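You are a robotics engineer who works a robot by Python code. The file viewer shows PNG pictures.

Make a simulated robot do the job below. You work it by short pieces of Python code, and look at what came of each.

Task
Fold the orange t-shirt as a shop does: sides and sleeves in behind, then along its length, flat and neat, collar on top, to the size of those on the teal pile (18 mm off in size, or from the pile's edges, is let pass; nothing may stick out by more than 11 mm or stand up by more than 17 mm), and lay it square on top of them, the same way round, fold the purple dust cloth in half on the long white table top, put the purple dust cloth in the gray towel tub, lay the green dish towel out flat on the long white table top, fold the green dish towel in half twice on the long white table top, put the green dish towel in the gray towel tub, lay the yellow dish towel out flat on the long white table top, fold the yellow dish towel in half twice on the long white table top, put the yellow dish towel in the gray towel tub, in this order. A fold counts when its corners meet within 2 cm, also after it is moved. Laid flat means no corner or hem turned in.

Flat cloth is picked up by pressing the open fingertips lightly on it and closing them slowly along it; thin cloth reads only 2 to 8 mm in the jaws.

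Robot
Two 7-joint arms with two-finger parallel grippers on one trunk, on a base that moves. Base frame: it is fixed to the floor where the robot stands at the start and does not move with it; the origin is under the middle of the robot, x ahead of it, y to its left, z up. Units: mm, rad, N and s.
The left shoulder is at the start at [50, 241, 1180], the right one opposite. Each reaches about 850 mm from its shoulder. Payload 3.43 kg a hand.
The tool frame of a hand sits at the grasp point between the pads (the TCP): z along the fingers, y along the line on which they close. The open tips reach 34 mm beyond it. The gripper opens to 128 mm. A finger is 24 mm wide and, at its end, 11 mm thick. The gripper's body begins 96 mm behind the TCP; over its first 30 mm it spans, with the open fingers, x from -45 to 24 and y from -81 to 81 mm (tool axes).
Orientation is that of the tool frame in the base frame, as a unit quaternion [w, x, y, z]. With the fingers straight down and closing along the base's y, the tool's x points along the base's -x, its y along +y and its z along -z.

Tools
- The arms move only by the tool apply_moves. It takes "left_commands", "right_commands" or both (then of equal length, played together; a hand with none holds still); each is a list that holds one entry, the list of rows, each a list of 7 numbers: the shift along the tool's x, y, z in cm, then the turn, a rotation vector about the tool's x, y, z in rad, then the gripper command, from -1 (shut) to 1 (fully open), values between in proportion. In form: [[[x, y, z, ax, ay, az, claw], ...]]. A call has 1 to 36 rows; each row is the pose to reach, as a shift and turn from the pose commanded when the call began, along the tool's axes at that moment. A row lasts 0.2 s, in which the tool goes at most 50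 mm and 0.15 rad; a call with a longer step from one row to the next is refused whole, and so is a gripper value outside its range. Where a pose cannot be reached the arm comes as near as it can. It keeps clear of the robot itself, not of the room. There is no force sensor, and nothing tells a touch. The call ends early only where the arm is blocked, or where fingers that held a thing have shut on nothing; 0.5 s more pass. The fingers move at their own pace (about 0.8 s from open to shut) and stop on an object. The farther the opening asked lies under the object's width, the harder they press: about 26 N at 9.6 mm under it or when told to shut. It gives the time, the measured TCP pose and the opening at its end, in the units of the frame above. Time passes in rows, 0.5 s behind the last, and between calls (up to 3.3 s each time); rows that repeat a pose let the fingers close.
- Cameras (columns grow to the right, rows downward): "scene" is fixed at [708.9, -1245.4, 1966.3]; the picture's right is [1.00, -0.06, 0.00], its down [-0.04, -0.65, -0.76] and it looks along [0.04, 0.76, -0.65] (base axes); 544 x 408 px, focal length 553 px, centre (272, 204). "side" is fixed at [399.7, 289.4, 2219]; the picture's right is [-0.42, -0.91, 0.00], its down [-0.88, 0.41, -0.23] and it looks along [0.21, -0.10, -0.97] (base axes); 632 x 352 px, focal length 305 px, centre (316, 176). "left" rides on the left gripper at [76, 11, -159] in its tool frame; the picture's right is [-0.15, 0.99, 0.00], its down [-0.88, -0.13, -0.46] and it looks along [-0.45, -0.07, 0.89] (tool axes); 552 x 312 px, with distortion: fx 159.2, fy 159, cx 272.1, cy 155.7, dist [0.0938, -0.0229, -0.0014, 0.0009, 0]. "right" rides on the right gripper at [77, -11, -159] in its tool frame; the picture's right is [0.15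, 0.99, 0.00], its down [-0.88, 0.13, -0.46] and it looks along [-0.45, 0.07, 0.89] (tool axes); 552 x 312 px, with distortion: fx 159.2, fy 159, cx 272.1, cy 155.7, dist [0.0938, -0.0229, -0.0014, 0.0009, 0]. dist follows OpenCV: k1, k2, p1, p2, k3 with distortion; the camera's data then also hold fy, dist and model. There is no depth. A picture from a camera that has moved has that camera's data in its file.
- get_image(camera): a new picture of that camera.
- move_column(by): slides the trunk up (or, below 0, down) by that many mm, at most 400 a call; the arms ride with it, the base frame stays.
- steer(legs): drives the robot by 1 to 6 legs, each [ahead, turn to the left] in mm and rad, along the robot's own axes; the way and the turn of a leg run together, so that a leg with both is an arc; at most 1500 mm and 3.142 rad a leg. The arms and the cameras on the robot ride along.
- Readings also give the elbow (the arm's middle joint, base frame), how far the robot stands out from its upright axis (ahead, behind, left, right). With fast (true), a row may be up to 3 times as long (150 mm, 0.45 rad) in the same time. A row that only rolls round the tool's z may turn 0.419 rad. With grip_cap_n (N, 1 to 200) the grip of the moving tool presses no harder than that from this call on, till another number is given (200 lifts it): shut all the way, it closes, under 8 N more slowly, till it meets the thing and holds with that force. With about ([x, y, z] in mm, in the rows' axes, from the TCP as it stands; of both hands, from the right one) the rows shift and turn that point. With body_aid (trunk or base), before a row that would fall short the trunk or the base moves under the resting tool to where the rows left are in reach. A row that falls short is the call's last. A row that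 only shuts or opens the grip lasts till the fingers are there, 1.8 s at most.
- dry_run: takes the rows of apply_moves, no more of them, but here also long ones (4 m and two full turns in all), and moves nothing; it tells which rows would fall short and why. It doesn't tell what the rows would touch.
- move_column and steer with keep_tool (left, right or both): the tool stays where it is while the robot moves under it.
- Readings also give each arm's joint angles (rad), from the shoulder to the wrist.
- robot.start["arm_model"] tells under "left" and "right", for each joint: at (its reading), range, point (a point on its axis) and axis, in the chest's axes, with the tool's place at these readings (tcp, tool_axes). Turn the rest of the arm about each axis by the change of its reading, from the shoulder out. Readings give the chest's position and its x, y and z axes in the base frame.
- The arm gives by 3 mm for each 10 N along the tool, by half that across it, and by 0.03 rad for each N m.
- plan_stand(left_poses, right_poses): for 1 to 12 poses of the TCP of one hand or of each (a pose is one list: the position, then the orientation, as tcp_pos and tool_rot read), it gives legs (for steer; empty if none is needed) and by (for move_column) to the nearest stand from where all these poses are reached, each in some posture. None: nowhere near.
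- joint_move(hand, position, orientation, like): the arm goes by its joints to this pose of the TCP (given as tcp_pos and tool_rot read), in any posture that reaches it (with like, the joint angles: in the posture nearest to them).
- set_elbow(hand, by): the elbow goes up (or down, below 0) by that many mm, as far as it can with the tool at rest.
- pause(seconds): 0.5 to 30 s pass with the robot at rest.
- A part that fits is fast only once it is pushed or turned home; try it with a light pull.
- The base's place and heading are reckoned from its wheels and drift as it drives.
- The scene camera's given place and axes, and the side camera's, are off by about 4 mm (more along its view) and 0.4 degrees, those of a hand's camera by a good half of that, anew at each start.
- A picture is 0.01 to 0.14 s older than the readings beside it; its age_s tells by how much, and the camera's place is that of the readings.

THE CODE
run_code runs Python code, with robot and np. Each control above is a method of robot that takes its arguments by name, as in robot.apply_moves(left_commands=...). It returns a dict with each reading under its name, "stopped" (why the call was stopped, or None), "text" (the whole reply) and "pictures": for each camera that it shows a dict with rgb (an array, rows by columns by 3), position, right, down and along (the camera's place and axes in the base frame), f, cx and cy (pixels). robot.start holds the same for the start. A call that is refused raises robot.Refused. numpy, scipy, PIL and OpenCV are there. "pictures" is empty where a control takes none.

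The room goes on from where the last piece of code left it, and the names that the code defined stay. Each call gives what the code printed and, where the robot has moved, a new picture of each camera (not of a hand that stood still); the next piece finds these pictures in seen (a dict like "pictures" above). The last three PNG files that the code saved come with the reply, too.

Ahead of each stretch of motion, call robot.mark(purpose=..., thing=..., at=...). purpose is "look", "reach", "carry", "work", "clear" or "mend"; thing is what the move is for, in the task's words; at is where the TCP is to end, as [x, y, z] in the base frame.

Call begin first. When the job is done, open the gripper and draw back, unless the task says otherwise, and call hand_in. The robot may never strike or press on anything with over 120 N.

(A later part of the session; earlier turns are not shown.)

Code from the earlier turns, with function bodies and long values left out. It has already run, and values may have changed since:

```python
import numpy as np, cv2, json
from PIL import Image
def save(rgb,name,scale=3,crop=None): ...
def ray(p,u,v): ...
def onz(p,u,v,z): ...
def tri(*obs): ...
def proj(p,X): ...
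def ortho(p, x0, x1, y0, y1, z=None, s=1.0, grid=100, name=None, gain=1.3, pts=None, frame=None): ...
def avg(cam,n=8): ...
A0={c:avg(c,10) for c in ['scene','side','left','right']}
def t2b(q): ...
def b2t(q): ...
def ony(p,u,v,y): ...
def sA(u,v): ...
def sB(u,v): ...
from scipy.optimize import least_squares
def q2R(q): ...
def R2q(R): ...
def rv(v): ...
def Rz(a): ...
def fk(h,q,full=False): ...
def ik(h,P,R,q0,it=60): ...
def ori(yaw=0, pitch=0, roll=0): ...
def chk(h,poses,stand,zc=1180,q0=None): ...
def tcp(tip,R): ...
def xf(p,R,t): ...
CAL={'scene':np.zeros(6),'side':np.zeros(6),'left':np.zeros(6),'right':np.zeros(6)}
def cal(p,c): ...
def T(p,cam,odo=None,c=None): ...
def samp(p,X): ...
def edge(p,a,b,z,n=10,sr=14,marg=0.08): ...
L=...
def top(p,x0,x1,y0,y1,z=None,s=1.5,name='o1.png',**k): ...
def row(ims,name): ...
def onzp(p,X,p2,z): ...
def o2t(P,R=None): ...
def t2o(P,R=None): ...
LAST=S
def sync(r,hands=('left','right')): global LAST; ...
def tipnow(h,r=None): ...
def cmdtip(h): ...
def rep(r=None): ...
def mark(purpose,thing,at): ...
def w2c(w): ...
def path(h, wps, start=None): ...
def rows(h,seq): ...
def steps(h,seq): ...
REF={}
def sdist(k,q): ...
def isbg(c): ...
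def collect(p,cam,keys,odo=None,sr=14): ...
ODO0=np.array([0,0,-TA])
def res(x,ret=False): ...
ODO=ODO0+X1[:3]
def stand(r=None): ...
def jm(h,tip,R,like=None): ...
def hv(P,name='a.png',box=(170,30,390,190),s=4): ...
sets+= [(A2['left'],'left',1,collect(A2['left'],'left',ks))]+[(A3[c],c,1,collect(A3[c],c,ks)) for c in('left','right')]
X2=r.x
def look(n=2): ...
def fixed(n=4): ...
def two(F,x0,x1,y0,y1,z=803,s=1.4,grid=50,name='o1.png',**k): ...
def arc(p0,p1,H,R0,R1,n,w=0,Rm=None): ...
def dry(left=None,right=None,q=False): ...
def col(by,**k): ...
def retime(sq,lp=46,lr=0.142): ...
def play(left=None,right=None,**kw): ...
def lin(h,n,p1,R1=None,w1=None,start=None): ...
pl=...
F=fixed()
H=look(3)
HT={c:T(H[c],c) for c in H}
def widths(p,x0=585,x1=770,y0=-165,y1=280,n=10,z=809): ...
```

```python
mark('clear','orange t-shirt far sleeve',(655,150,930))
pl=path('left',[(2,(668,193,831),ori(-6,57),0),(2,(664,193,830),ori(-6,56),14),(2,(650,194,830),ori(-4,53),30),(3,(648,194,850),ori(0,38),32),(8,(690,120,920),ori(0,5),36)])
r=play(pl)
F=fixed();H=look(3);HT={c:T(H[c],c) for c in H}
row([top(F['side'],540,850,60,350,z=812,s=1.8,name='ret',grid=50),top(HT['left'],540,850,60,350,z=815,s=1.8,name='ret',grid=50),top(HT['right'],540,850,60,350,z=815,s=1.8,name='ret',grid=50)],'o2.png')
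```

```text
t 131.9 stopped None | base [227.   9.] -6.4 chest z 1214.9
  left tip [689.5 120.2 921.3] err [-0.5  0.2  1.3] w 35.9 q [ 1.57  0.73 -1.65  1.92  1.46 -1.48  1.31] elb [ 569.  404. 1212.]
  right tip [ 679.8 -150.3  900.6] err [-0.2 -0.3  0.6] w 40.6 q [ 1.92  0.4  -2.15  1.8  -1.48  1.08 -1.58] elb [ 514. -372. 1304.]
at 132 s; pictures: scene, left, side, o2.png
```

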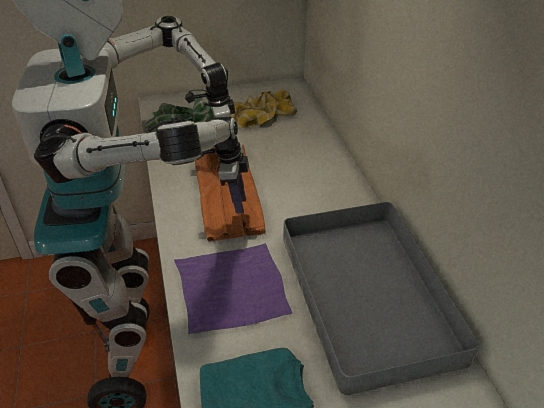

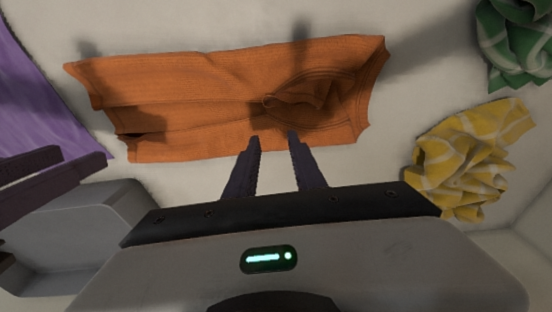

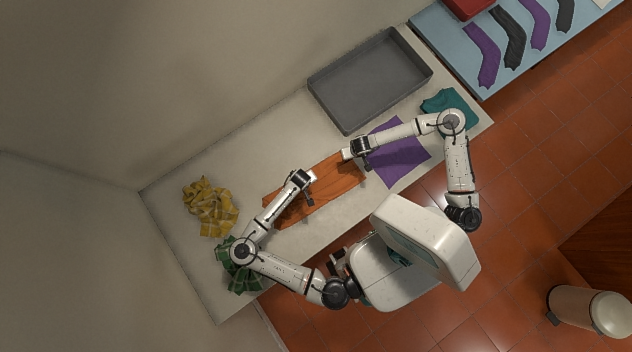

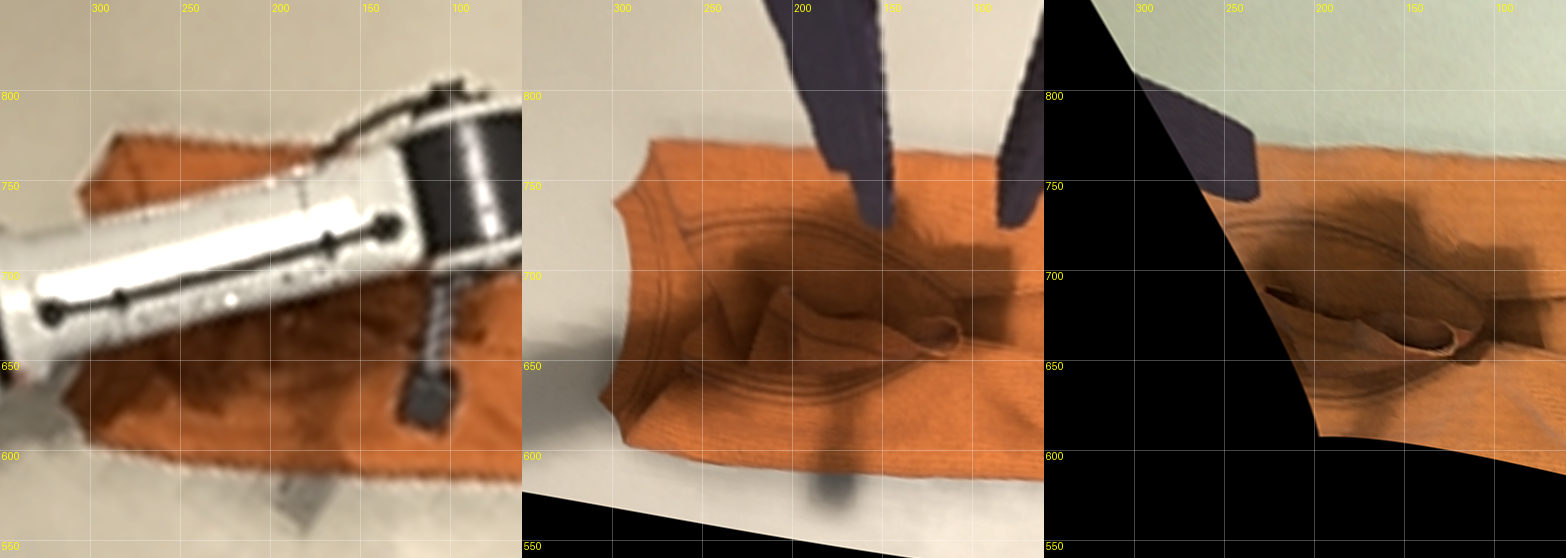

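```python
mark('mend','orange t-shirt far sleeve',(620,170,858))
Rb=ori(0,-18)
pl=path('left',[(5,(716,168,845),Rb,42),(2,(706,170,822),Rb,42),(6,(640,171,822),Rb,42),(4,(606,171,830),ori(0,-10),42),(3,(606,165,865),ori(0,-4),42),(7,(690,60,925),ori(0,0),40)])
r=play(pl)
F=fixed();H=look(3);HT={c:T(H[c],c) for c in H}
row([top(F['side'],540,850,60,350,z=812,s=1.8,name='ret',grid=50),top(HT['left'],540,850,60,350,z=815,s=1.8,name='ret',grid=50),top(HT['right'],540,850,60,350,z=815,s=1.8,name='ret',grid=50)],'o2.png')
```

```text
t 137.7 stopped None | base [227.   9.] -6.4 chest z 1216.5
  left tip [689.5  59.9 925.2] err [-0.5 -0.1  0.2] w 41.9 q [ 1.56  0.52 -1.62  1.72  1.55 -1.52  1.33] elb [ 596.  345. 1211.]
  right tip [ 679.9 -150.3  900.6] err [-0.1 -0.3  0.6] w 40.6 q [ 1.91  0.39 -2.15  1.8  -1.49  1.08 -1.58] elb [ 514. -372. 1304.]
at 138 s; pictures: scene, left, side, o2.png
```

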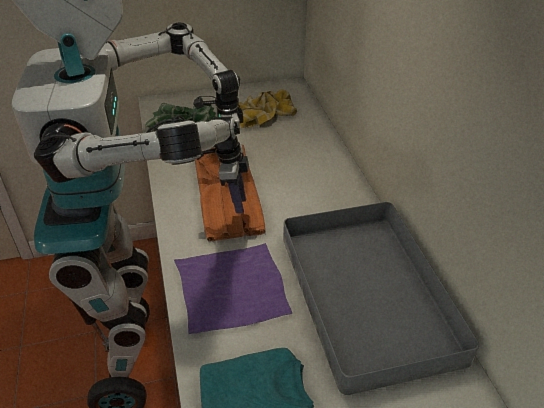

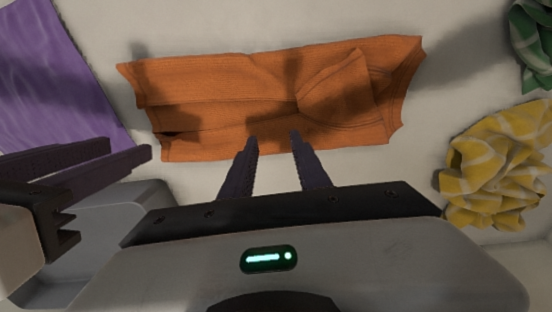

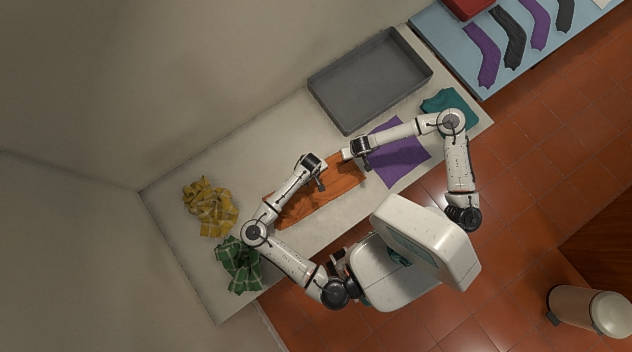

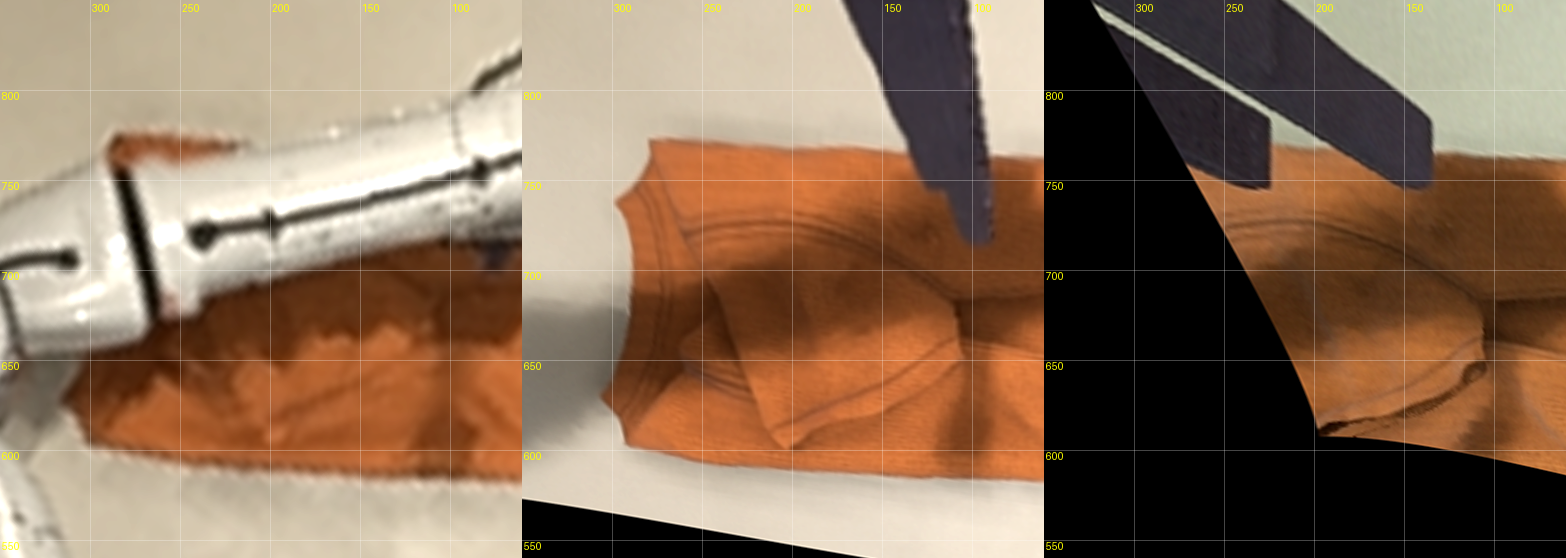

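```python
row([top(HT['right'],540,800,-230,-80,z=807,s=2.4,name='ret',grid=50),top(F['side'],540,800,-230,-80,z=807,s=2.4,name='ret',grid=50)],'o2.png')
RL=ori(-3,10,3);RR=ori(-183,0,-3)
gL=np.array([589,-148.]);gR=np.array([731,-155.])
pl=path('left',[(9,(610,45,905),ori(-3,8),38),(9,(590,-30,880),ori(-3,10),38),(8,(*gL,835),RL,38)])
pr=path('right',[(10,(715,-158,890),ori(-95,0),38),(11,(731,-156,865),ori(-178,0,-3),38),(5,(*gR,835),RR,38)])
print(dry(pl,pr))
```

```text
left steps (np.float64(21.5), 0.023) right steps (np.float64(8.0), 0.175) every row is in reach
True
at 138 s; pictures: scene, side, o2.png
```

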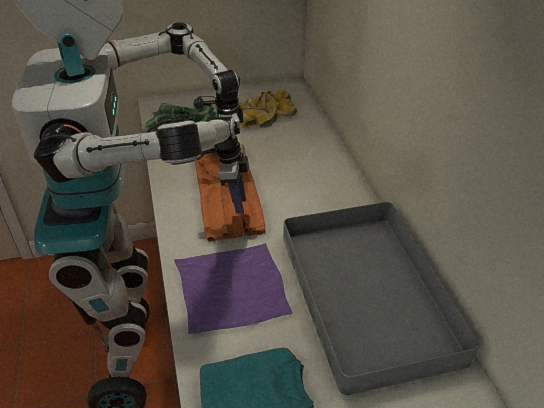

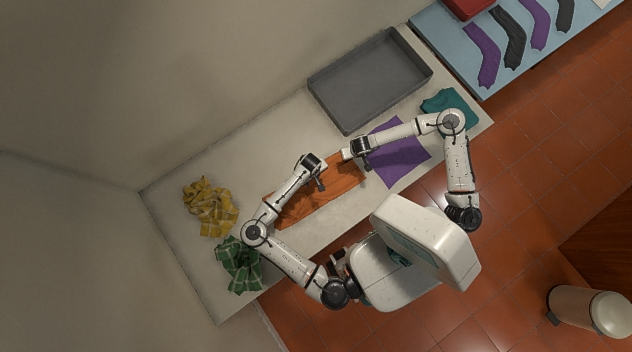

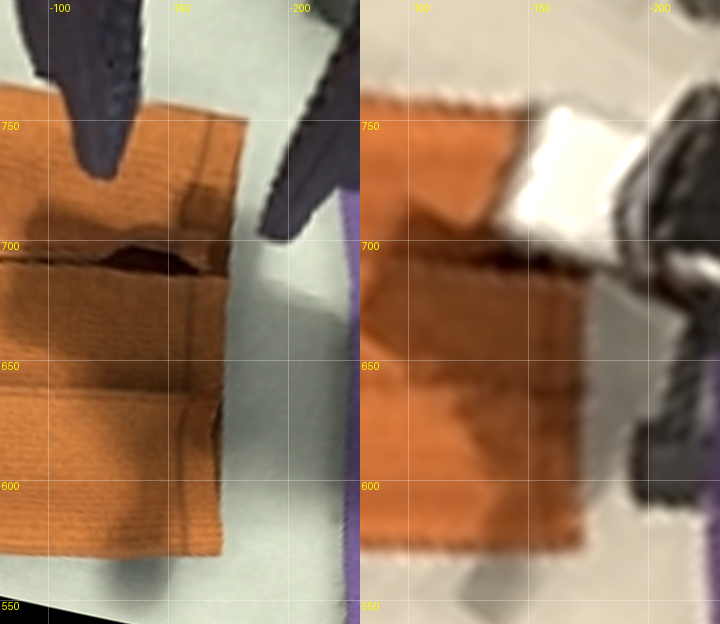

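```python
gR=np.array([731,-156.])
mark('reach','orange t-shirt hem',(*gL,838))
pl+=path('left',[(4,(*gL,804.5),RL,38),(1,None,None,None)],start=pl[-1]);pr+=path('right',[(4,(*gR,802.8),RR,38),(1,None,None,None)],start=pr[-1])
r=play(pl,pr)
hv(look(),box=(190,70,360,190),s=4)
```

```text
t 144.9 stopped None | base [227.   9.] -6.4 chest z 1215.6
  left tip [ 588.2 -148.6  807.2] err [-0.8 -0.6  2.7] w 28.6 q [ 1.34 -0.2  -1.82  1.43  1.2  -1.43  1.78] elb [ 584.  130. 1143.]
  right tip [ 730.9 -156.   805.7] err [-0.1 -0.   2.9] w 37.6 q [ 1.65  0.29 -2.19  1.31 -1.28  0.98  0.84] elb [ 540. -344. 1227.]
at 145 s; pictures: scene, right, left, side, a.png
```

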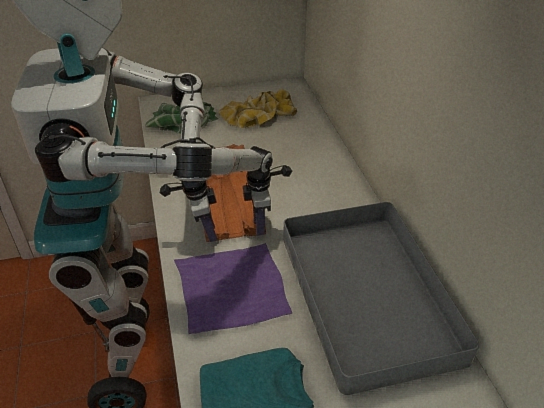

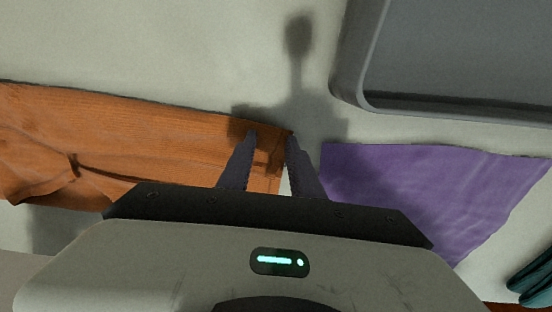

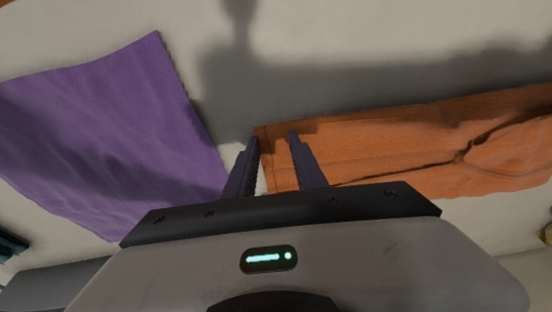

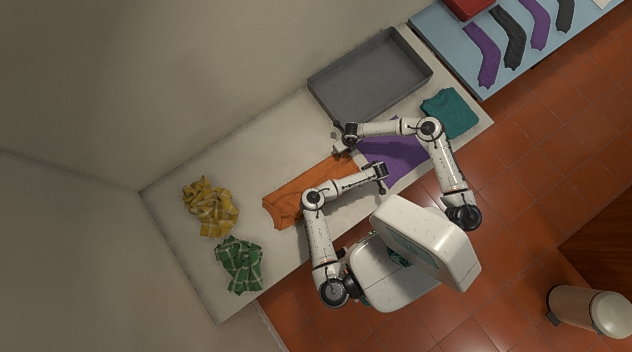

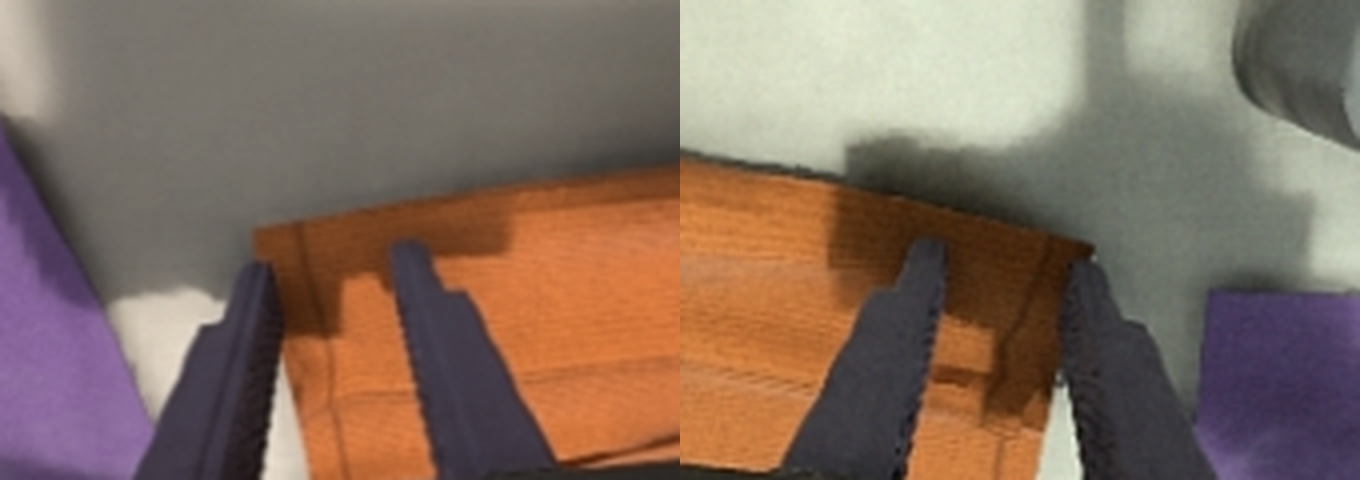

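```python
mark('work','orange t-shirt hem',(590,-132,838))
U=np.array([np.sin(np.radians(3.2)),np.cos(np.radians(3.2))])
gL2=gL+16*U;gR2=gR+16*U
pl=lin('left',8,(*gL2,804.5),None,0);pl+=[pl[-1]]*3
pr=lin('right',8,(*gR2,803),None,0);pr+=[pr[-1]]*3
r=play(pl,pr)
hv(look(),box=(190,70,360,190),s=4)
```

```text
t 147.5 stopped None | base [227.   9.] -6.4 chest z 1215.6
  left tip [ 589.7 -133.5  807.2] err [-0.2 -1.5  2.7] w 6.5 q [ 1.35 -0.15 -1.82  1.49  1.19 -1.43  1.78] elb [ 589.  143. 1144.]
  right tip [ 731.9 -140.7  805.2] err [-0.  -0.7  2.2] w 5.5 q [ 1.64  0.26 -2.18  1.3  -1.28  0.98  0.87] elb [ 544. -334. 1226.]
at 148 s; pictures: scene, right, left, side, a.png
```

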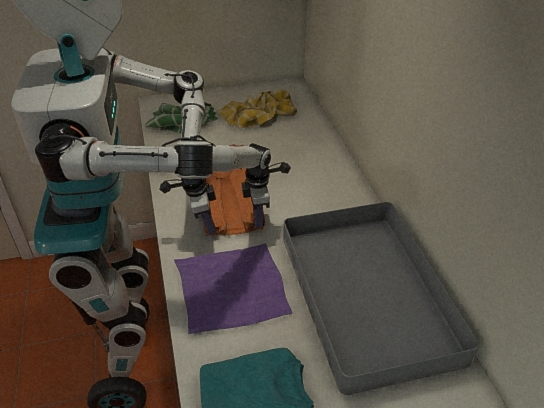

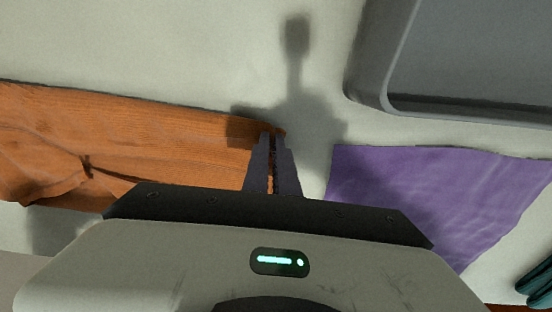

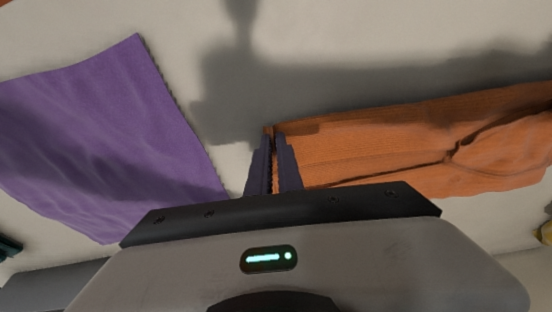

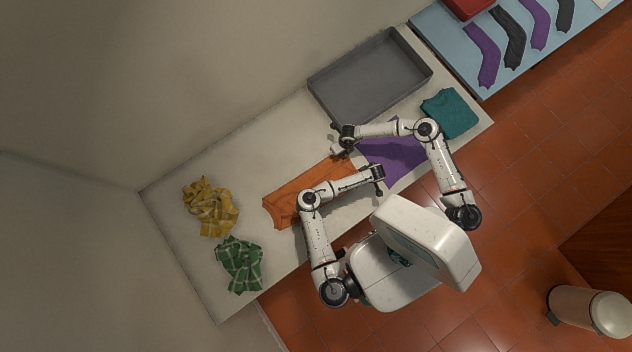

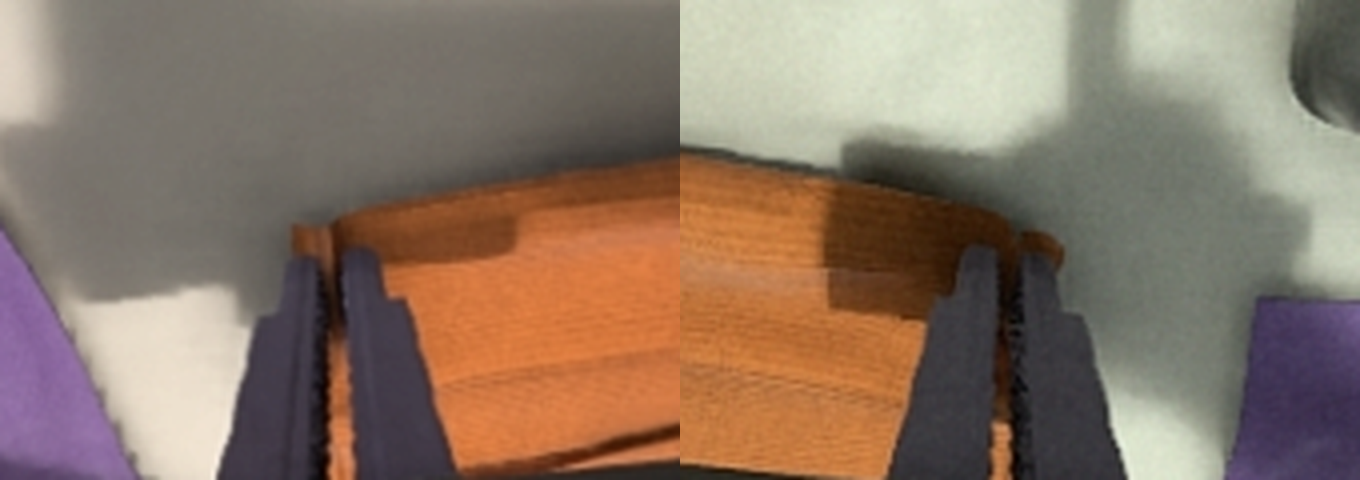

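```python
eL=gL2+372*U;eR=gR2+372*U
RLe=ori(-3,10,-30);RRe=ori(-183,0,12)
PL=arc((*gL2,807),(*eL,838),152,RL,RLe,28,Rm=ori(-3,10,-8));PR=arc((*gR2,805),(*eR,838),153,RR,RRe,28,Rm=ori(-183,0,0))
mark('work','orange t-shirt hem',(*eL,868))
r=play(PL[:14],PR[:14])
st,zc=stand()
for hd in (15,22,28):
    print(hd)
    chk('left',[(tcp(p,R),R) for p,R,w in (PL[13],PL[-1])],(st[0],st[1],hd),zc,q0=LAST['left_joint angles'])
    chk('right',[(tcp(p,R),R) for p,R,w in (PR[13],PR[20],PR[-1])],(st[0],st[1],hd),zc,q0=LAST['right_joint angles'])
```

```text
t 151.2 stopped None | base [227.   9.] -6.4 chest z 1215.0
  left tip [599.   53.8 974.4] err [-1.2  0.1 -0.1] w 6.3 q [ 1.59  0.68 -1.51  2.27  1.45 -1.5   1.65] elb [ 576.  391. 1222.]
  right tip [741.2  45.8 974.8] err [-1.1  0.1  0.3] w 5.2 q [ 1.84 -0.24 -1.97  0.88 -1.06  1.4   0.96] elb [ 545. -179. 1287.]
15
left [ 595.   59. 1008.] err 0.0 0.0 q [ 1.59  0.24 -1.51  1.93  1.46 -1.45  1.37] elb [ 493.  387. 1221.]
left [606. 257. 867.] err 0.1 0.0 q [ 1.19  0.94 -1.54  1.8   1.71 -0.96  0.35] elb [ 330.  532. 1140.]
right [ 742.   46. 1008.] err 0.0 0.0 q [ 1.99  0.32 -2.1   1.46 -1.11  1.26  1.27] elb [ 626. -219. 1328.]
right [750. 184. 958.] err 0.2 0.0 q [ 1.68 -0.32 -2.11  0.54 -1.09  1.52  1.1 ] elb [ 586.  -27. 1237.]
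right [753. 238. 871.] err 131.0 0.21 q [ 1.38 -0.38 -1.98  0.05 -1.38  1.54  0.98] elb [ 568.  -13. 1153.]
22
left [ 595.   59. 1008.] err 0.0 0.0 q [ 1.59  0.11 -1.51  1.82  1.48 -1.44  1.27] elb [ 465.  380. 1221.]
left [606. 257. 867.] err 0.0 0.0 q [ 1.19  0.75 -1.52  1.67  1.71 -1.03  0.3 ] elb [ 317.  516. 1127.]
right [ 742.   46. 1008.] err 0.0 0.0 q [ 2.05  0.5  -2.16  1.61 -1.14  1.24  1.35] elb [ 648. -225. 1335.]
right [750. 184. 958.] err 0.1 0.0 q [ 1.77 -0.08 -2.14  0.87 -1.07  1.43  1.26] elb [ 629.  -44. 1267.]
right [753. 238. 871.] err 30.3 0.04 q [ 1.44 -0.3  -1.98  0.35 -1.35  1.5   1.13] elb [ 588.   13. 1170.]
28
left [ 595.   59. 1008.] err 0.0 0.0 q [ 1.59 -0.01 -1.51  1.73  1.48 -1.43  1.19] elb [ 441.  371. 1221.]
left [606. 257. 867.] err 0.0 0.0 q [ 1.2   0.58 -1.5   1.55  1.72 -1.08  0.25] elb [ 307.  499. 1118.]
right [ 742.   46. 1008.] err 0.1 0.0 q [ 2.12  0.65 -2.23  1.74 -1.17  1.23  1.41] elb [ 665. -230. 1338.]
right [750. 184. 958.] err 0.0 0.0 q [ 1.83  0.09 -2.17  1.07 -1.07  1.37  1.35] elb [ 657.  -50. 1284.]
right [753. 238. 871.] err 0.3 0.0 q [ 1.41 -0.25 -1.82  0.33 -1.51  1.54  1.13] elb [ 597.   39. 1163.]
at 151 s; pictures: scene, right, left, side
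```

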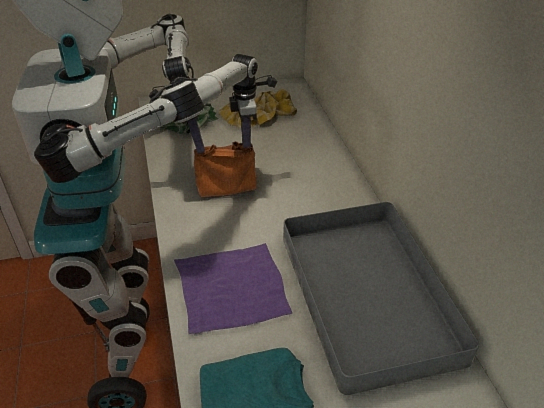

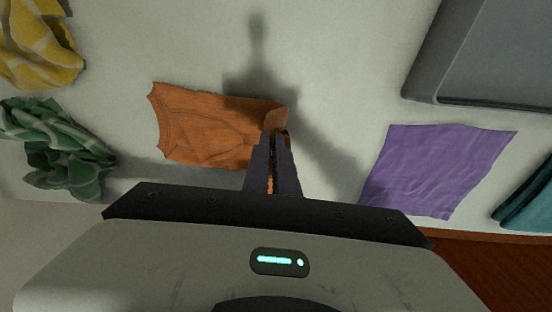

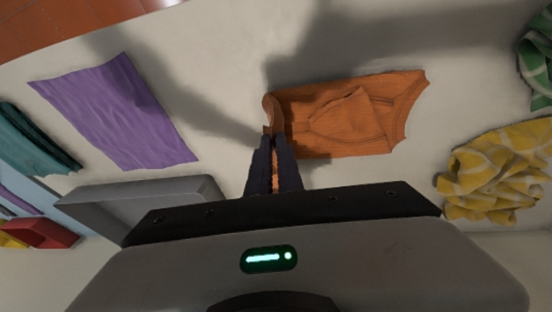

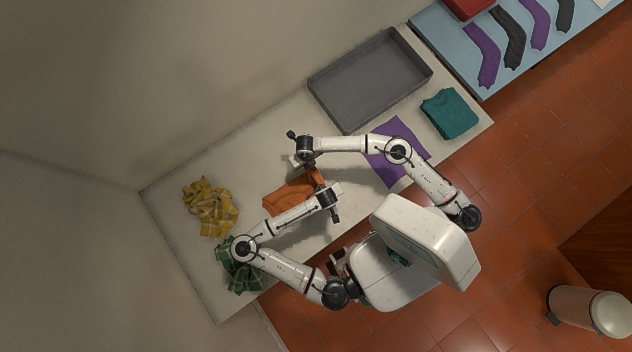

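```python
# refit reference on the touched table height
ZR={k:(800.5 if k.startswith('tab') else 801.5 if k.startswith('pur') else 803) for k in L}
for k,(a,b) in L.items():
    e=edge(T(A0['side'],'side'),a,b,ZR[k],n=14,sr=14,marg=0.1);REF[k]=e[:,:2]
REF['tab']=np.c_[np.full(30,426.7),np.linspace(-840,480,30)]
def res(x,ret=False):
    out=[]
    for p,c,i,ob in sets:
        o=x[0:3] if i else x[16:19];q=T(p,c,ODO0+o,c=x[4:10] if c=='left' else x[10:16])
        out+=[sdist(k,onz(q,u,v,ZR[k])) for k,u,v in ob]
    if ret: return np.array(out)
    return np.r_[np.array(out)/2,x[3],x[4:7]/.003,x[7:10]/2,x[10:13]/.003,x[13:16]/2,x[16:18]/6,x[18]/.007]
r=least_squares(res,X2,loss='soft_l1',x_scale=[3,3,.005,3]+([.003]*3+[2]*3)*2+[3,3,.005]);X3=r.x;print(X3,np.std(res(X3,True)))
CAL['left']=X3[4:10].copy();CAL['right']=X3[10:16].copy()
def register(H=None,keys=('tab','purL','purR','purN','purF'),sr=16,apply=True,extra=()):
    global ODO
    H=H or look(4);o=ODO.copy()
    for it in range(2):
        ob=[(H[c],c,collect(H[c],c,keys,o,sr=sr if it==0 else 8)) for c in H]
        def f(x): return np.r_[[sdist(k,onz(T(p,c,o+x),u,v,ZR[k]))/2 for p,c,b in ob for k,u,v in b],x[:2]/20,x[2]/.03]
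        r=least_squares(f,np.zeros(3),loss='soft_l1',x_scale=[3,3,.005]);o=o+r.x
    b=np.r_[LAST['robot x, y, heading'][:2],0];d=Rz(o[2])@b+np.r_[o[:2],0]-o2t(b)
    print('register n',[len(b) for p,c,b in ob],'base shift',d[:2].round(1),'turn deg',round(np.degrees(o[2]-ODO[2]),2),'rms',round(2*np.std(r.fun[:-3]),2))
    if apply: ODO=o
def drive(legs,**k):
    r=robot.steer(legs=[[float(a),float(b)] for a,b in legs],**k);sync(r)
    extra=[l for l in r['text'].split('\n') if l.split(':')[0] not in r]
    if extra: print('NOTE',extra)
    rep(r);return r
r=drive([[0,0.63]],keep_tool='both')
H=look(4);register(H);rep()
F=fixed();HT={c:T(H[c],c) for c in H}
row([top(F['side'],540,850,0,350,z=808,s=1.6,name='ret',grid=50),top(HT['left'],540,850,0,350,z=808,s=1.6,name='ret',grid=50),top(HT['right'],540,850,0,350,z=808,s=1.6,name='ret',grid=50)],'o2.png')
```

```text
[-0.728 -0.258 -0.006 -0.     0.005  0.001  0.001 -2.001  0.545 -2.388  0.     0.003  0.002  1.141 -0.001 -1.115  0.971 -1.931 -0.003] 1.3161914536373864
t 157.3 stopped None | base [226.   5.] 29.5 chest z 1214.7
  left tip [599.8  53.1 974.6] err [0. 0. 0.] w 6.1 q [ 1.59 -0.04 -1.52  1.7   1.49 -1.43  1.16] elb [ 436.  368. 1222.]
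  right tip [742.3  44.5 975.3] err [0. 0. 0.] w 5.2 q [ 2.15  0.69 -2.25  1.77 -1.18  1.22  1.42] elb [ 667. -232. 1340.]
register n [31, 12] base shift [0.6 0.2] turn deg -0.1 rms 1.25
t 157.3 stopped None | base [226.   5.] 29.4 chest z 1214.7
  left tip [600.5  52.6 974.6] err [0. 0. 0.] w 6.1 q [ 1.59 -0.04 -1.52  1.7   1.49 -1.43  1.16] elb [ 437.  368. 1222.]
  right tip [743.   43.8 975.3] err [0. 0. 0.] w 5.2 q [ 2.15  0.69 -2.25  1.77 -1.18  1.22  1.42] elb [ 667. -233. 1340.]
at 157 s; pictures: scene, side, o2.png
```

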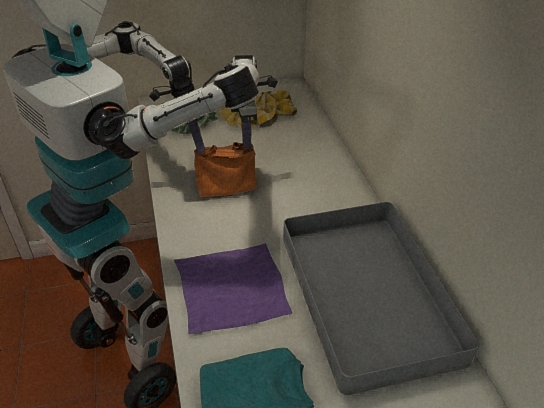

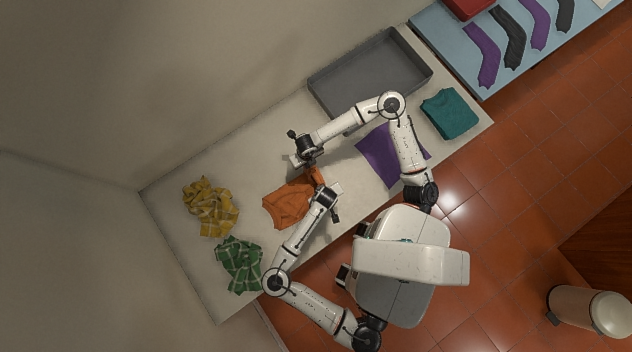

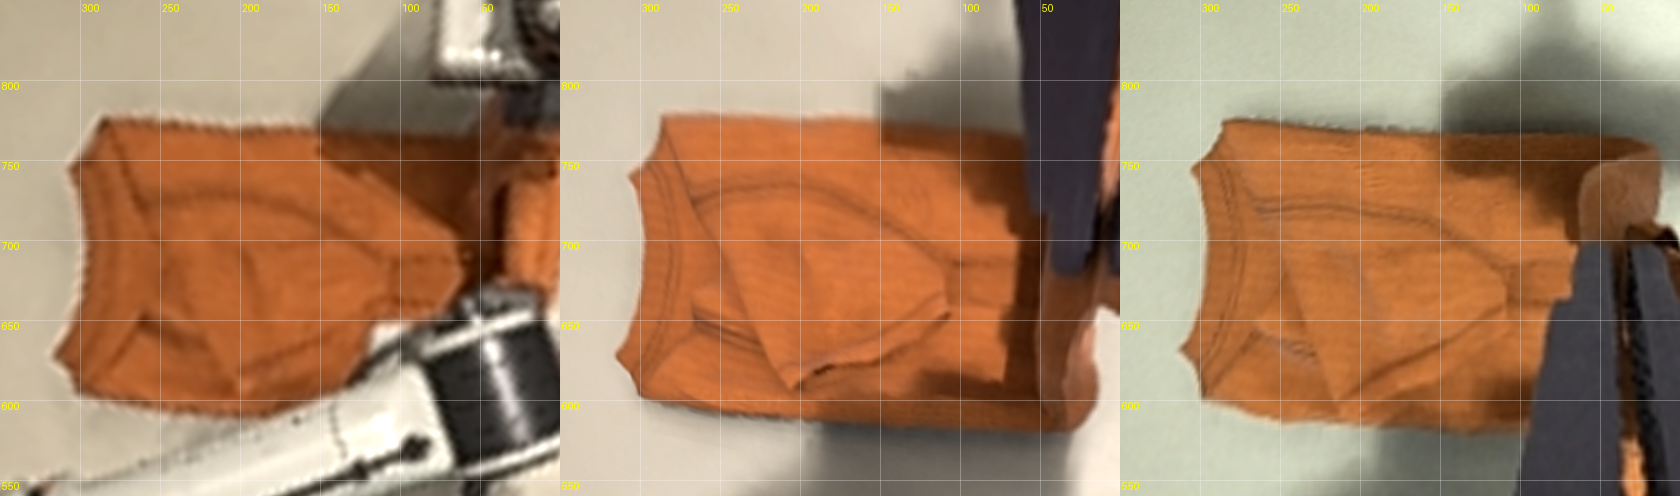

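```python
eL=np.array([613,241.]);eR=np.array([755,233.])
RLe=ori(-3,12,-30);RRe=ori(-183,-3,10)
PL=arc((*gL2,807),(*eL,838),152,RL,RLe,28,Rm=ori(-3,10,-8));PR=arc((*gR2,805),(*eR,838),153,RR,RRe,28,Rm=ori(-183,0,0))
r=play(PL[14:],PR[14:])
H=look(3);F=fixed();HT={c:T(H[c],c) for c in H}
row([top(F['side'],540,850,0,350,z=815,s=1.6,name='ret',grid=50),top(F['scene'],540,850,0,350,z=815,s=1.6,name='ret',grid=50)],'o1.png')
row([top(HT['left'],540,850,0,350,z=815,s=1.6,name='ret',grid=50),top(HT['right'],540,850,0,350,z=815,s=1.6,name='ret',grid=50)],'o2.png')
```

```text
t 160.7 stopped None | base [226.   5.] 29.4 chest z 1215.5
  left tip [612.3 241.6 838.1] err [-0.7  0.6  0.1] w 6.0 q [ 1.14  0.56 -1.43  1.56  1.64 -1.11  0.24] elb [ 296.  495. 1104.]
  right tip [754.4 232.6 837.9] err [-0.6 -0.4 -0.1] w 5.4 q [ 1.56 -0.12 -2.17  0.67 -1.19  1.36  1.31] elb [ 629.   20. 1201.]
at 166 s; pictures: scene, right, left, side, o1.png, o2.png
```

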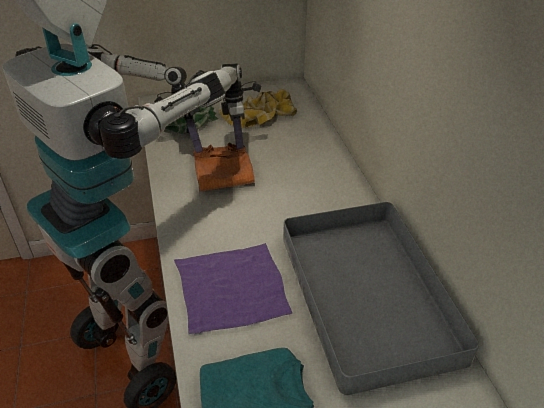

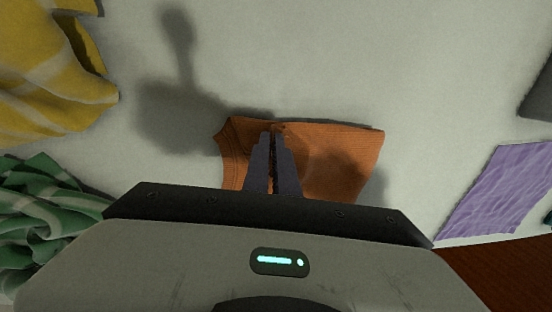

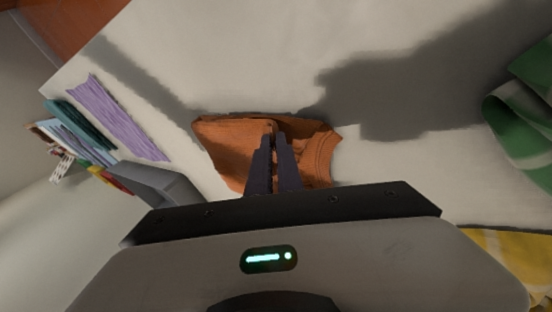

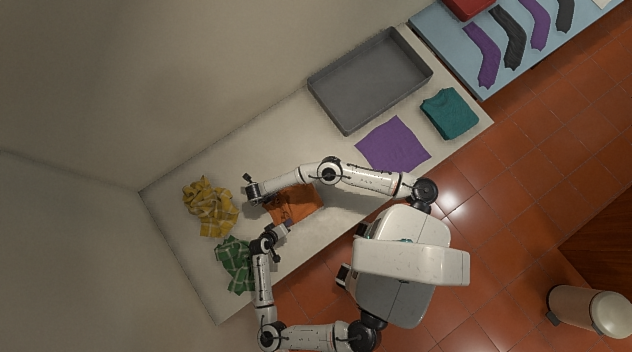

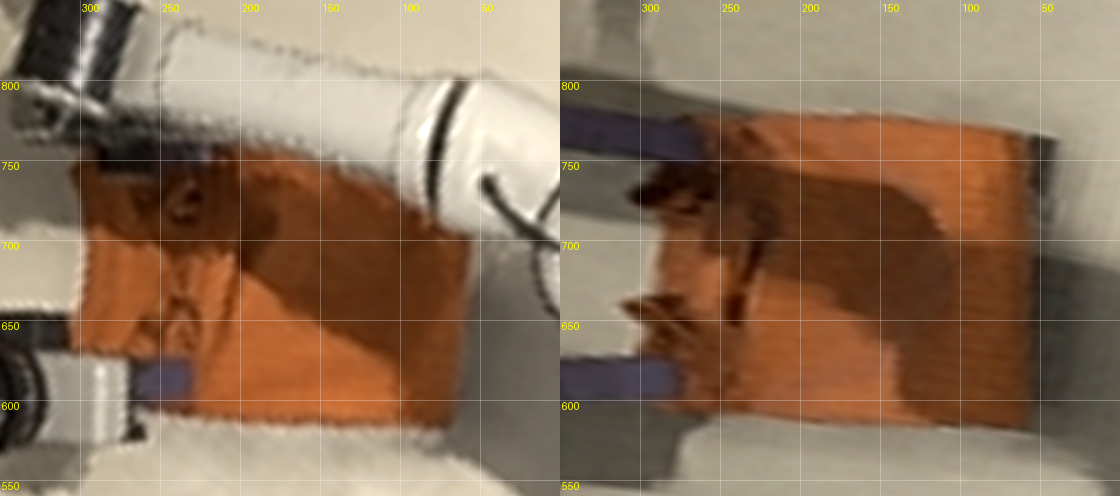

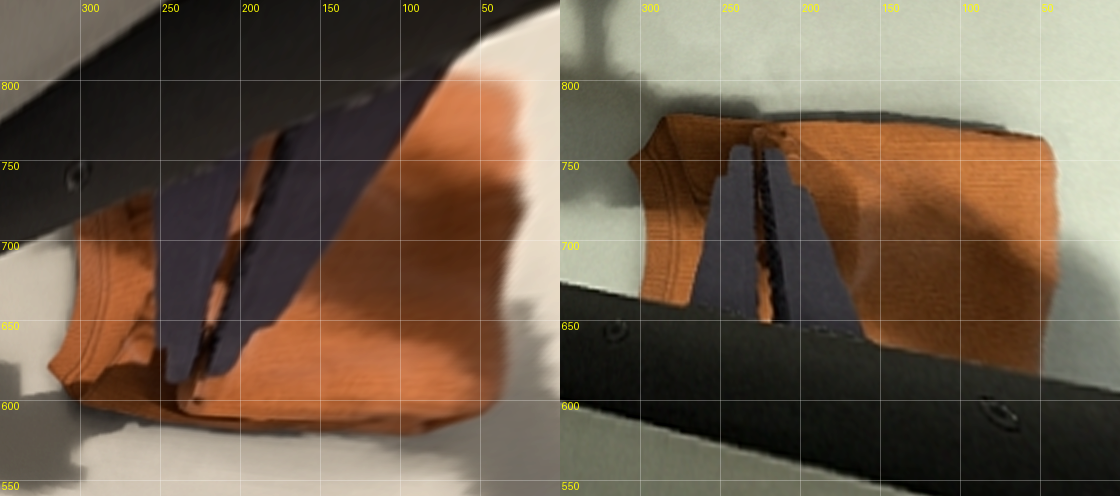

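```python
mark('clear','orange t-shirt hem',(620,280,930))
pl=path('left',[(2,(613,247,832),None,0),(3,(613,258,831),ori(-3,12,-26),26),(5,(615,300,831),ori(-3,12,-8),28),(3,(615,305,865),ori(-3,12,-4),30),(6,(600,250,915),ori(-3,12,0),40)])
pr=path('right',[(2,(755,239,832),ori(-183,-3,8),0),(3,(755,250,831),ori(-183,-4,4),26),(5,(757,292,831),ori(-183,-5,-8),28),(3,(757,294,865),ori(-183,-5,-10),30),(6,(765,190,915),ori(-183,0,-4),40)])
r=play(pl,pr)
H=look(3);F=fixed();HT={c:T(H[c],c) for c in H}
row([top(F['side'],540,850,0,350,z=820,s=1.6,name='ret',grid=50),top(F['scene'],540,850,0,350,z=820,s=1.6,name='ret',grid=50)],'o1.png')
row([top(HT['left'],540,850,0,350,z=820,s=1.6,name='ret',grid=50),top(HT['right'],540,850,0,350,z=820,s=1.6,name='ret',grid=50)],'o2.png')
```

```text
t 171.3 stopped None | base [226.   5.] 29.4 chest z 1214.1
  left tip [600.1 249.8 915.6] err [ 0.1 -0.2  0.6] w 39.4 q [ 1.46  0.43 -1.55  1.87  1.3  -1.44  0.88] elb [ 348.  482. 1181.]
  right tip [765.1 189.1 914.6] err [ 0.1 -0.9 -0.4] w 40.4 q [ 1.83  0.31 -2.12  1.29 -1.17  1.14  1.4 ] elb [ 682. -102. 1282.]
at 171 s; pictures: scene, right, left, side, o1.png, o2.png
```

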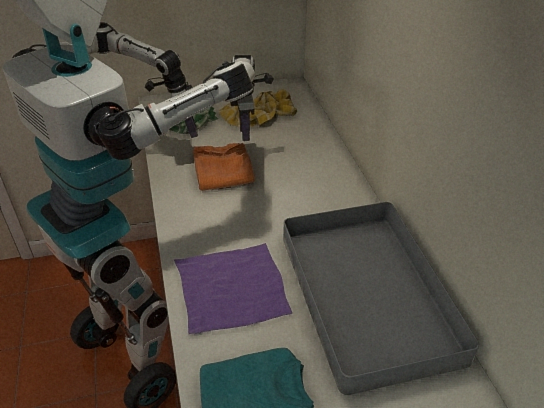

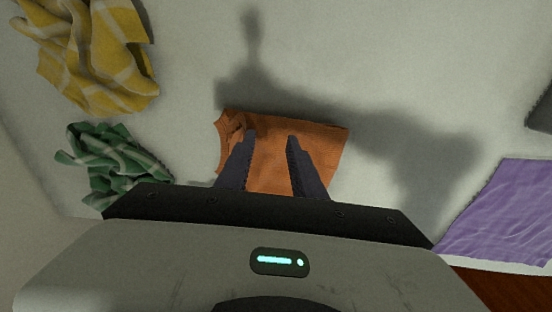

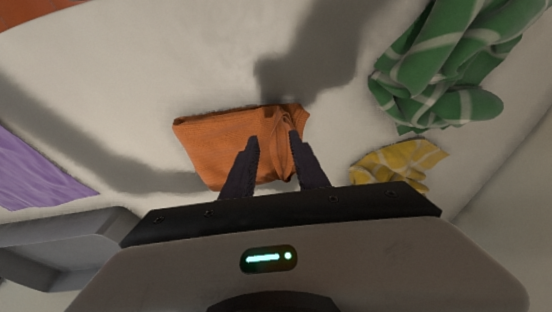

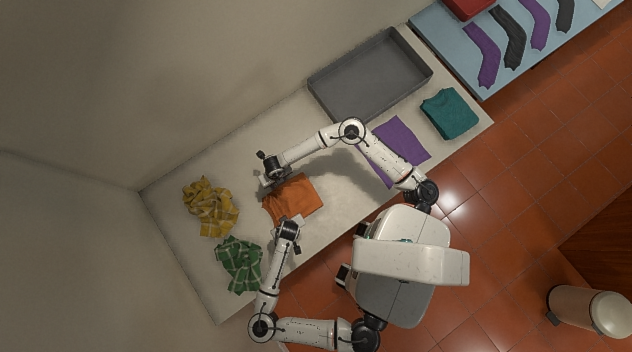

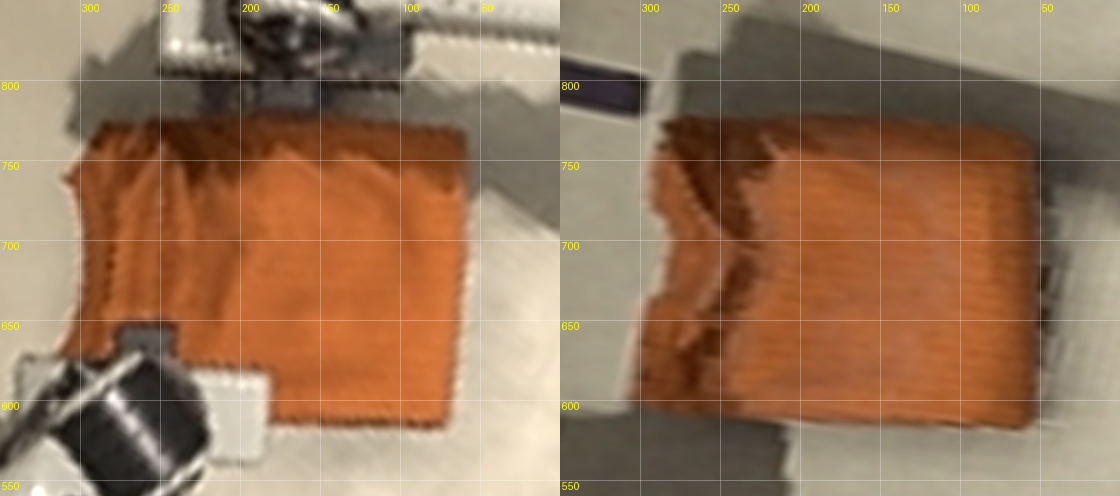

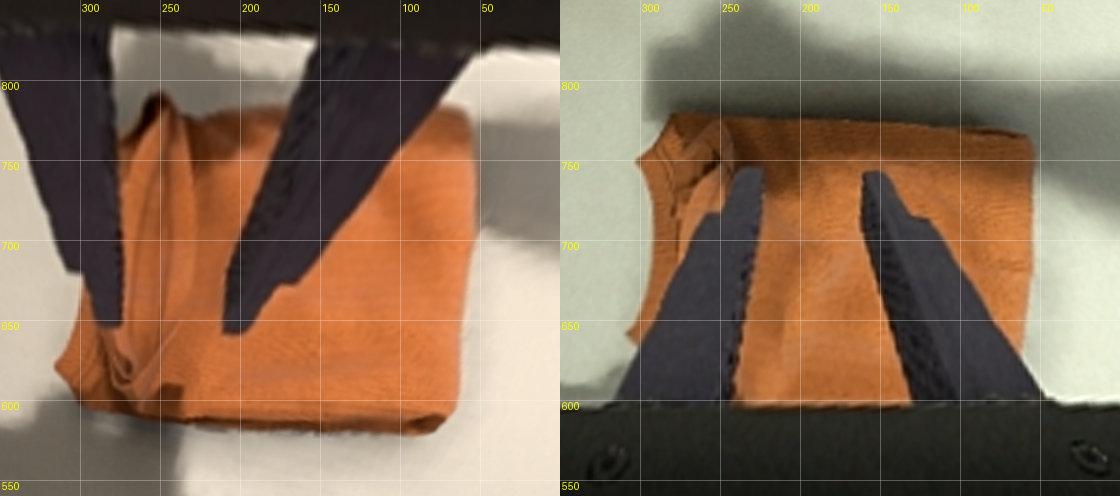

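```python
H=look(6);sc=avg('scene',10)
def crop(p,box,s,g=1.5): return Image.fromarray(np.clip(p['rgb']*g,0,255).astype(np.uint8)).crop(box).resize((int((box[2]-box[0])*s),int((box[3]-box[1])*s)),Image.LANCZOS)
row([crop(H['left'],(235,90,325,195),6),crop(H['right'],(205,95,285,200),6,1.7),crop(sc,(185,130,265,200),9)],'a.png')
```

```text
at 171 s; pictures: a.png
```

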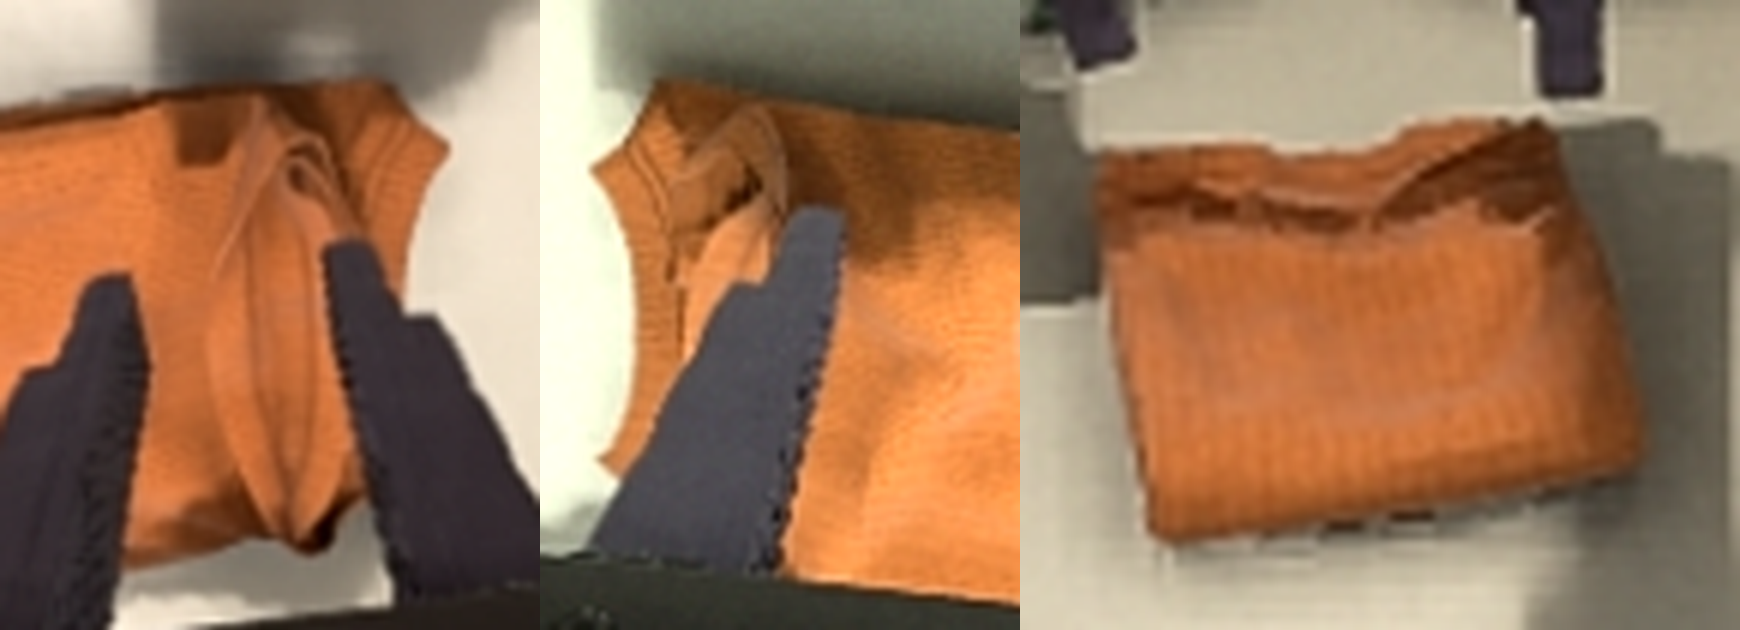

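```python
mark('mend','orange t-shirt hem',(685,278,843))
Rb=ori(-93,18)
pr=path('right',[(8,(775,20,915),ori(-183,0,0),40)])
pl=path('left',[(4,(610,235,905),ori(-15,12),70),(9,(680,205,862),Rb,127),(2,(681,212,832),Rb,127),(5,(683,255,820),Rb,127),(4,(684,279,811),ori(-93,6),127),(3,(684,279,808),ori(-93,4),127),(3,(684,284,850),ori(-93,8),110),(4,(683,235,880),ori(-93,14),45)])
r=play(pl,pr)
H=look(3);F=fixed();HT={c:T(H[c],c) for c in H};sc=avg('scene',6)
row([top(HT['left'],540,850,0,350,z=820,s=1.6,name='ret',grid=50),top(HT['right'],540,850,0,350,z=820,s=1.6,name='ret',grid=50),crop(sc,(185,130,265,200),7)],'o2.png')
```

```text
t 178.7 stopped None | base [226.   5.] 29.4 chest z 1214.6
  left tip [682.4 234.9 880.6] err [-0.6 -0.1  0.6] w 44.5 q [ 1.39  0.13 -1.51  1.1   1.62 -1.43 -1.19] elb [ 408.  411. 1161.]
  right tip [774.3  19.9 915. ] err [-0.7 -0.1  0. ] w 40.4 q [ 1.93  0.78 -2.17  1.69 -1.34  1.22  1.36] elb [ 683. -247. 1285.]
at 179 s; pictures: scene, right, left, side, o2.png
```

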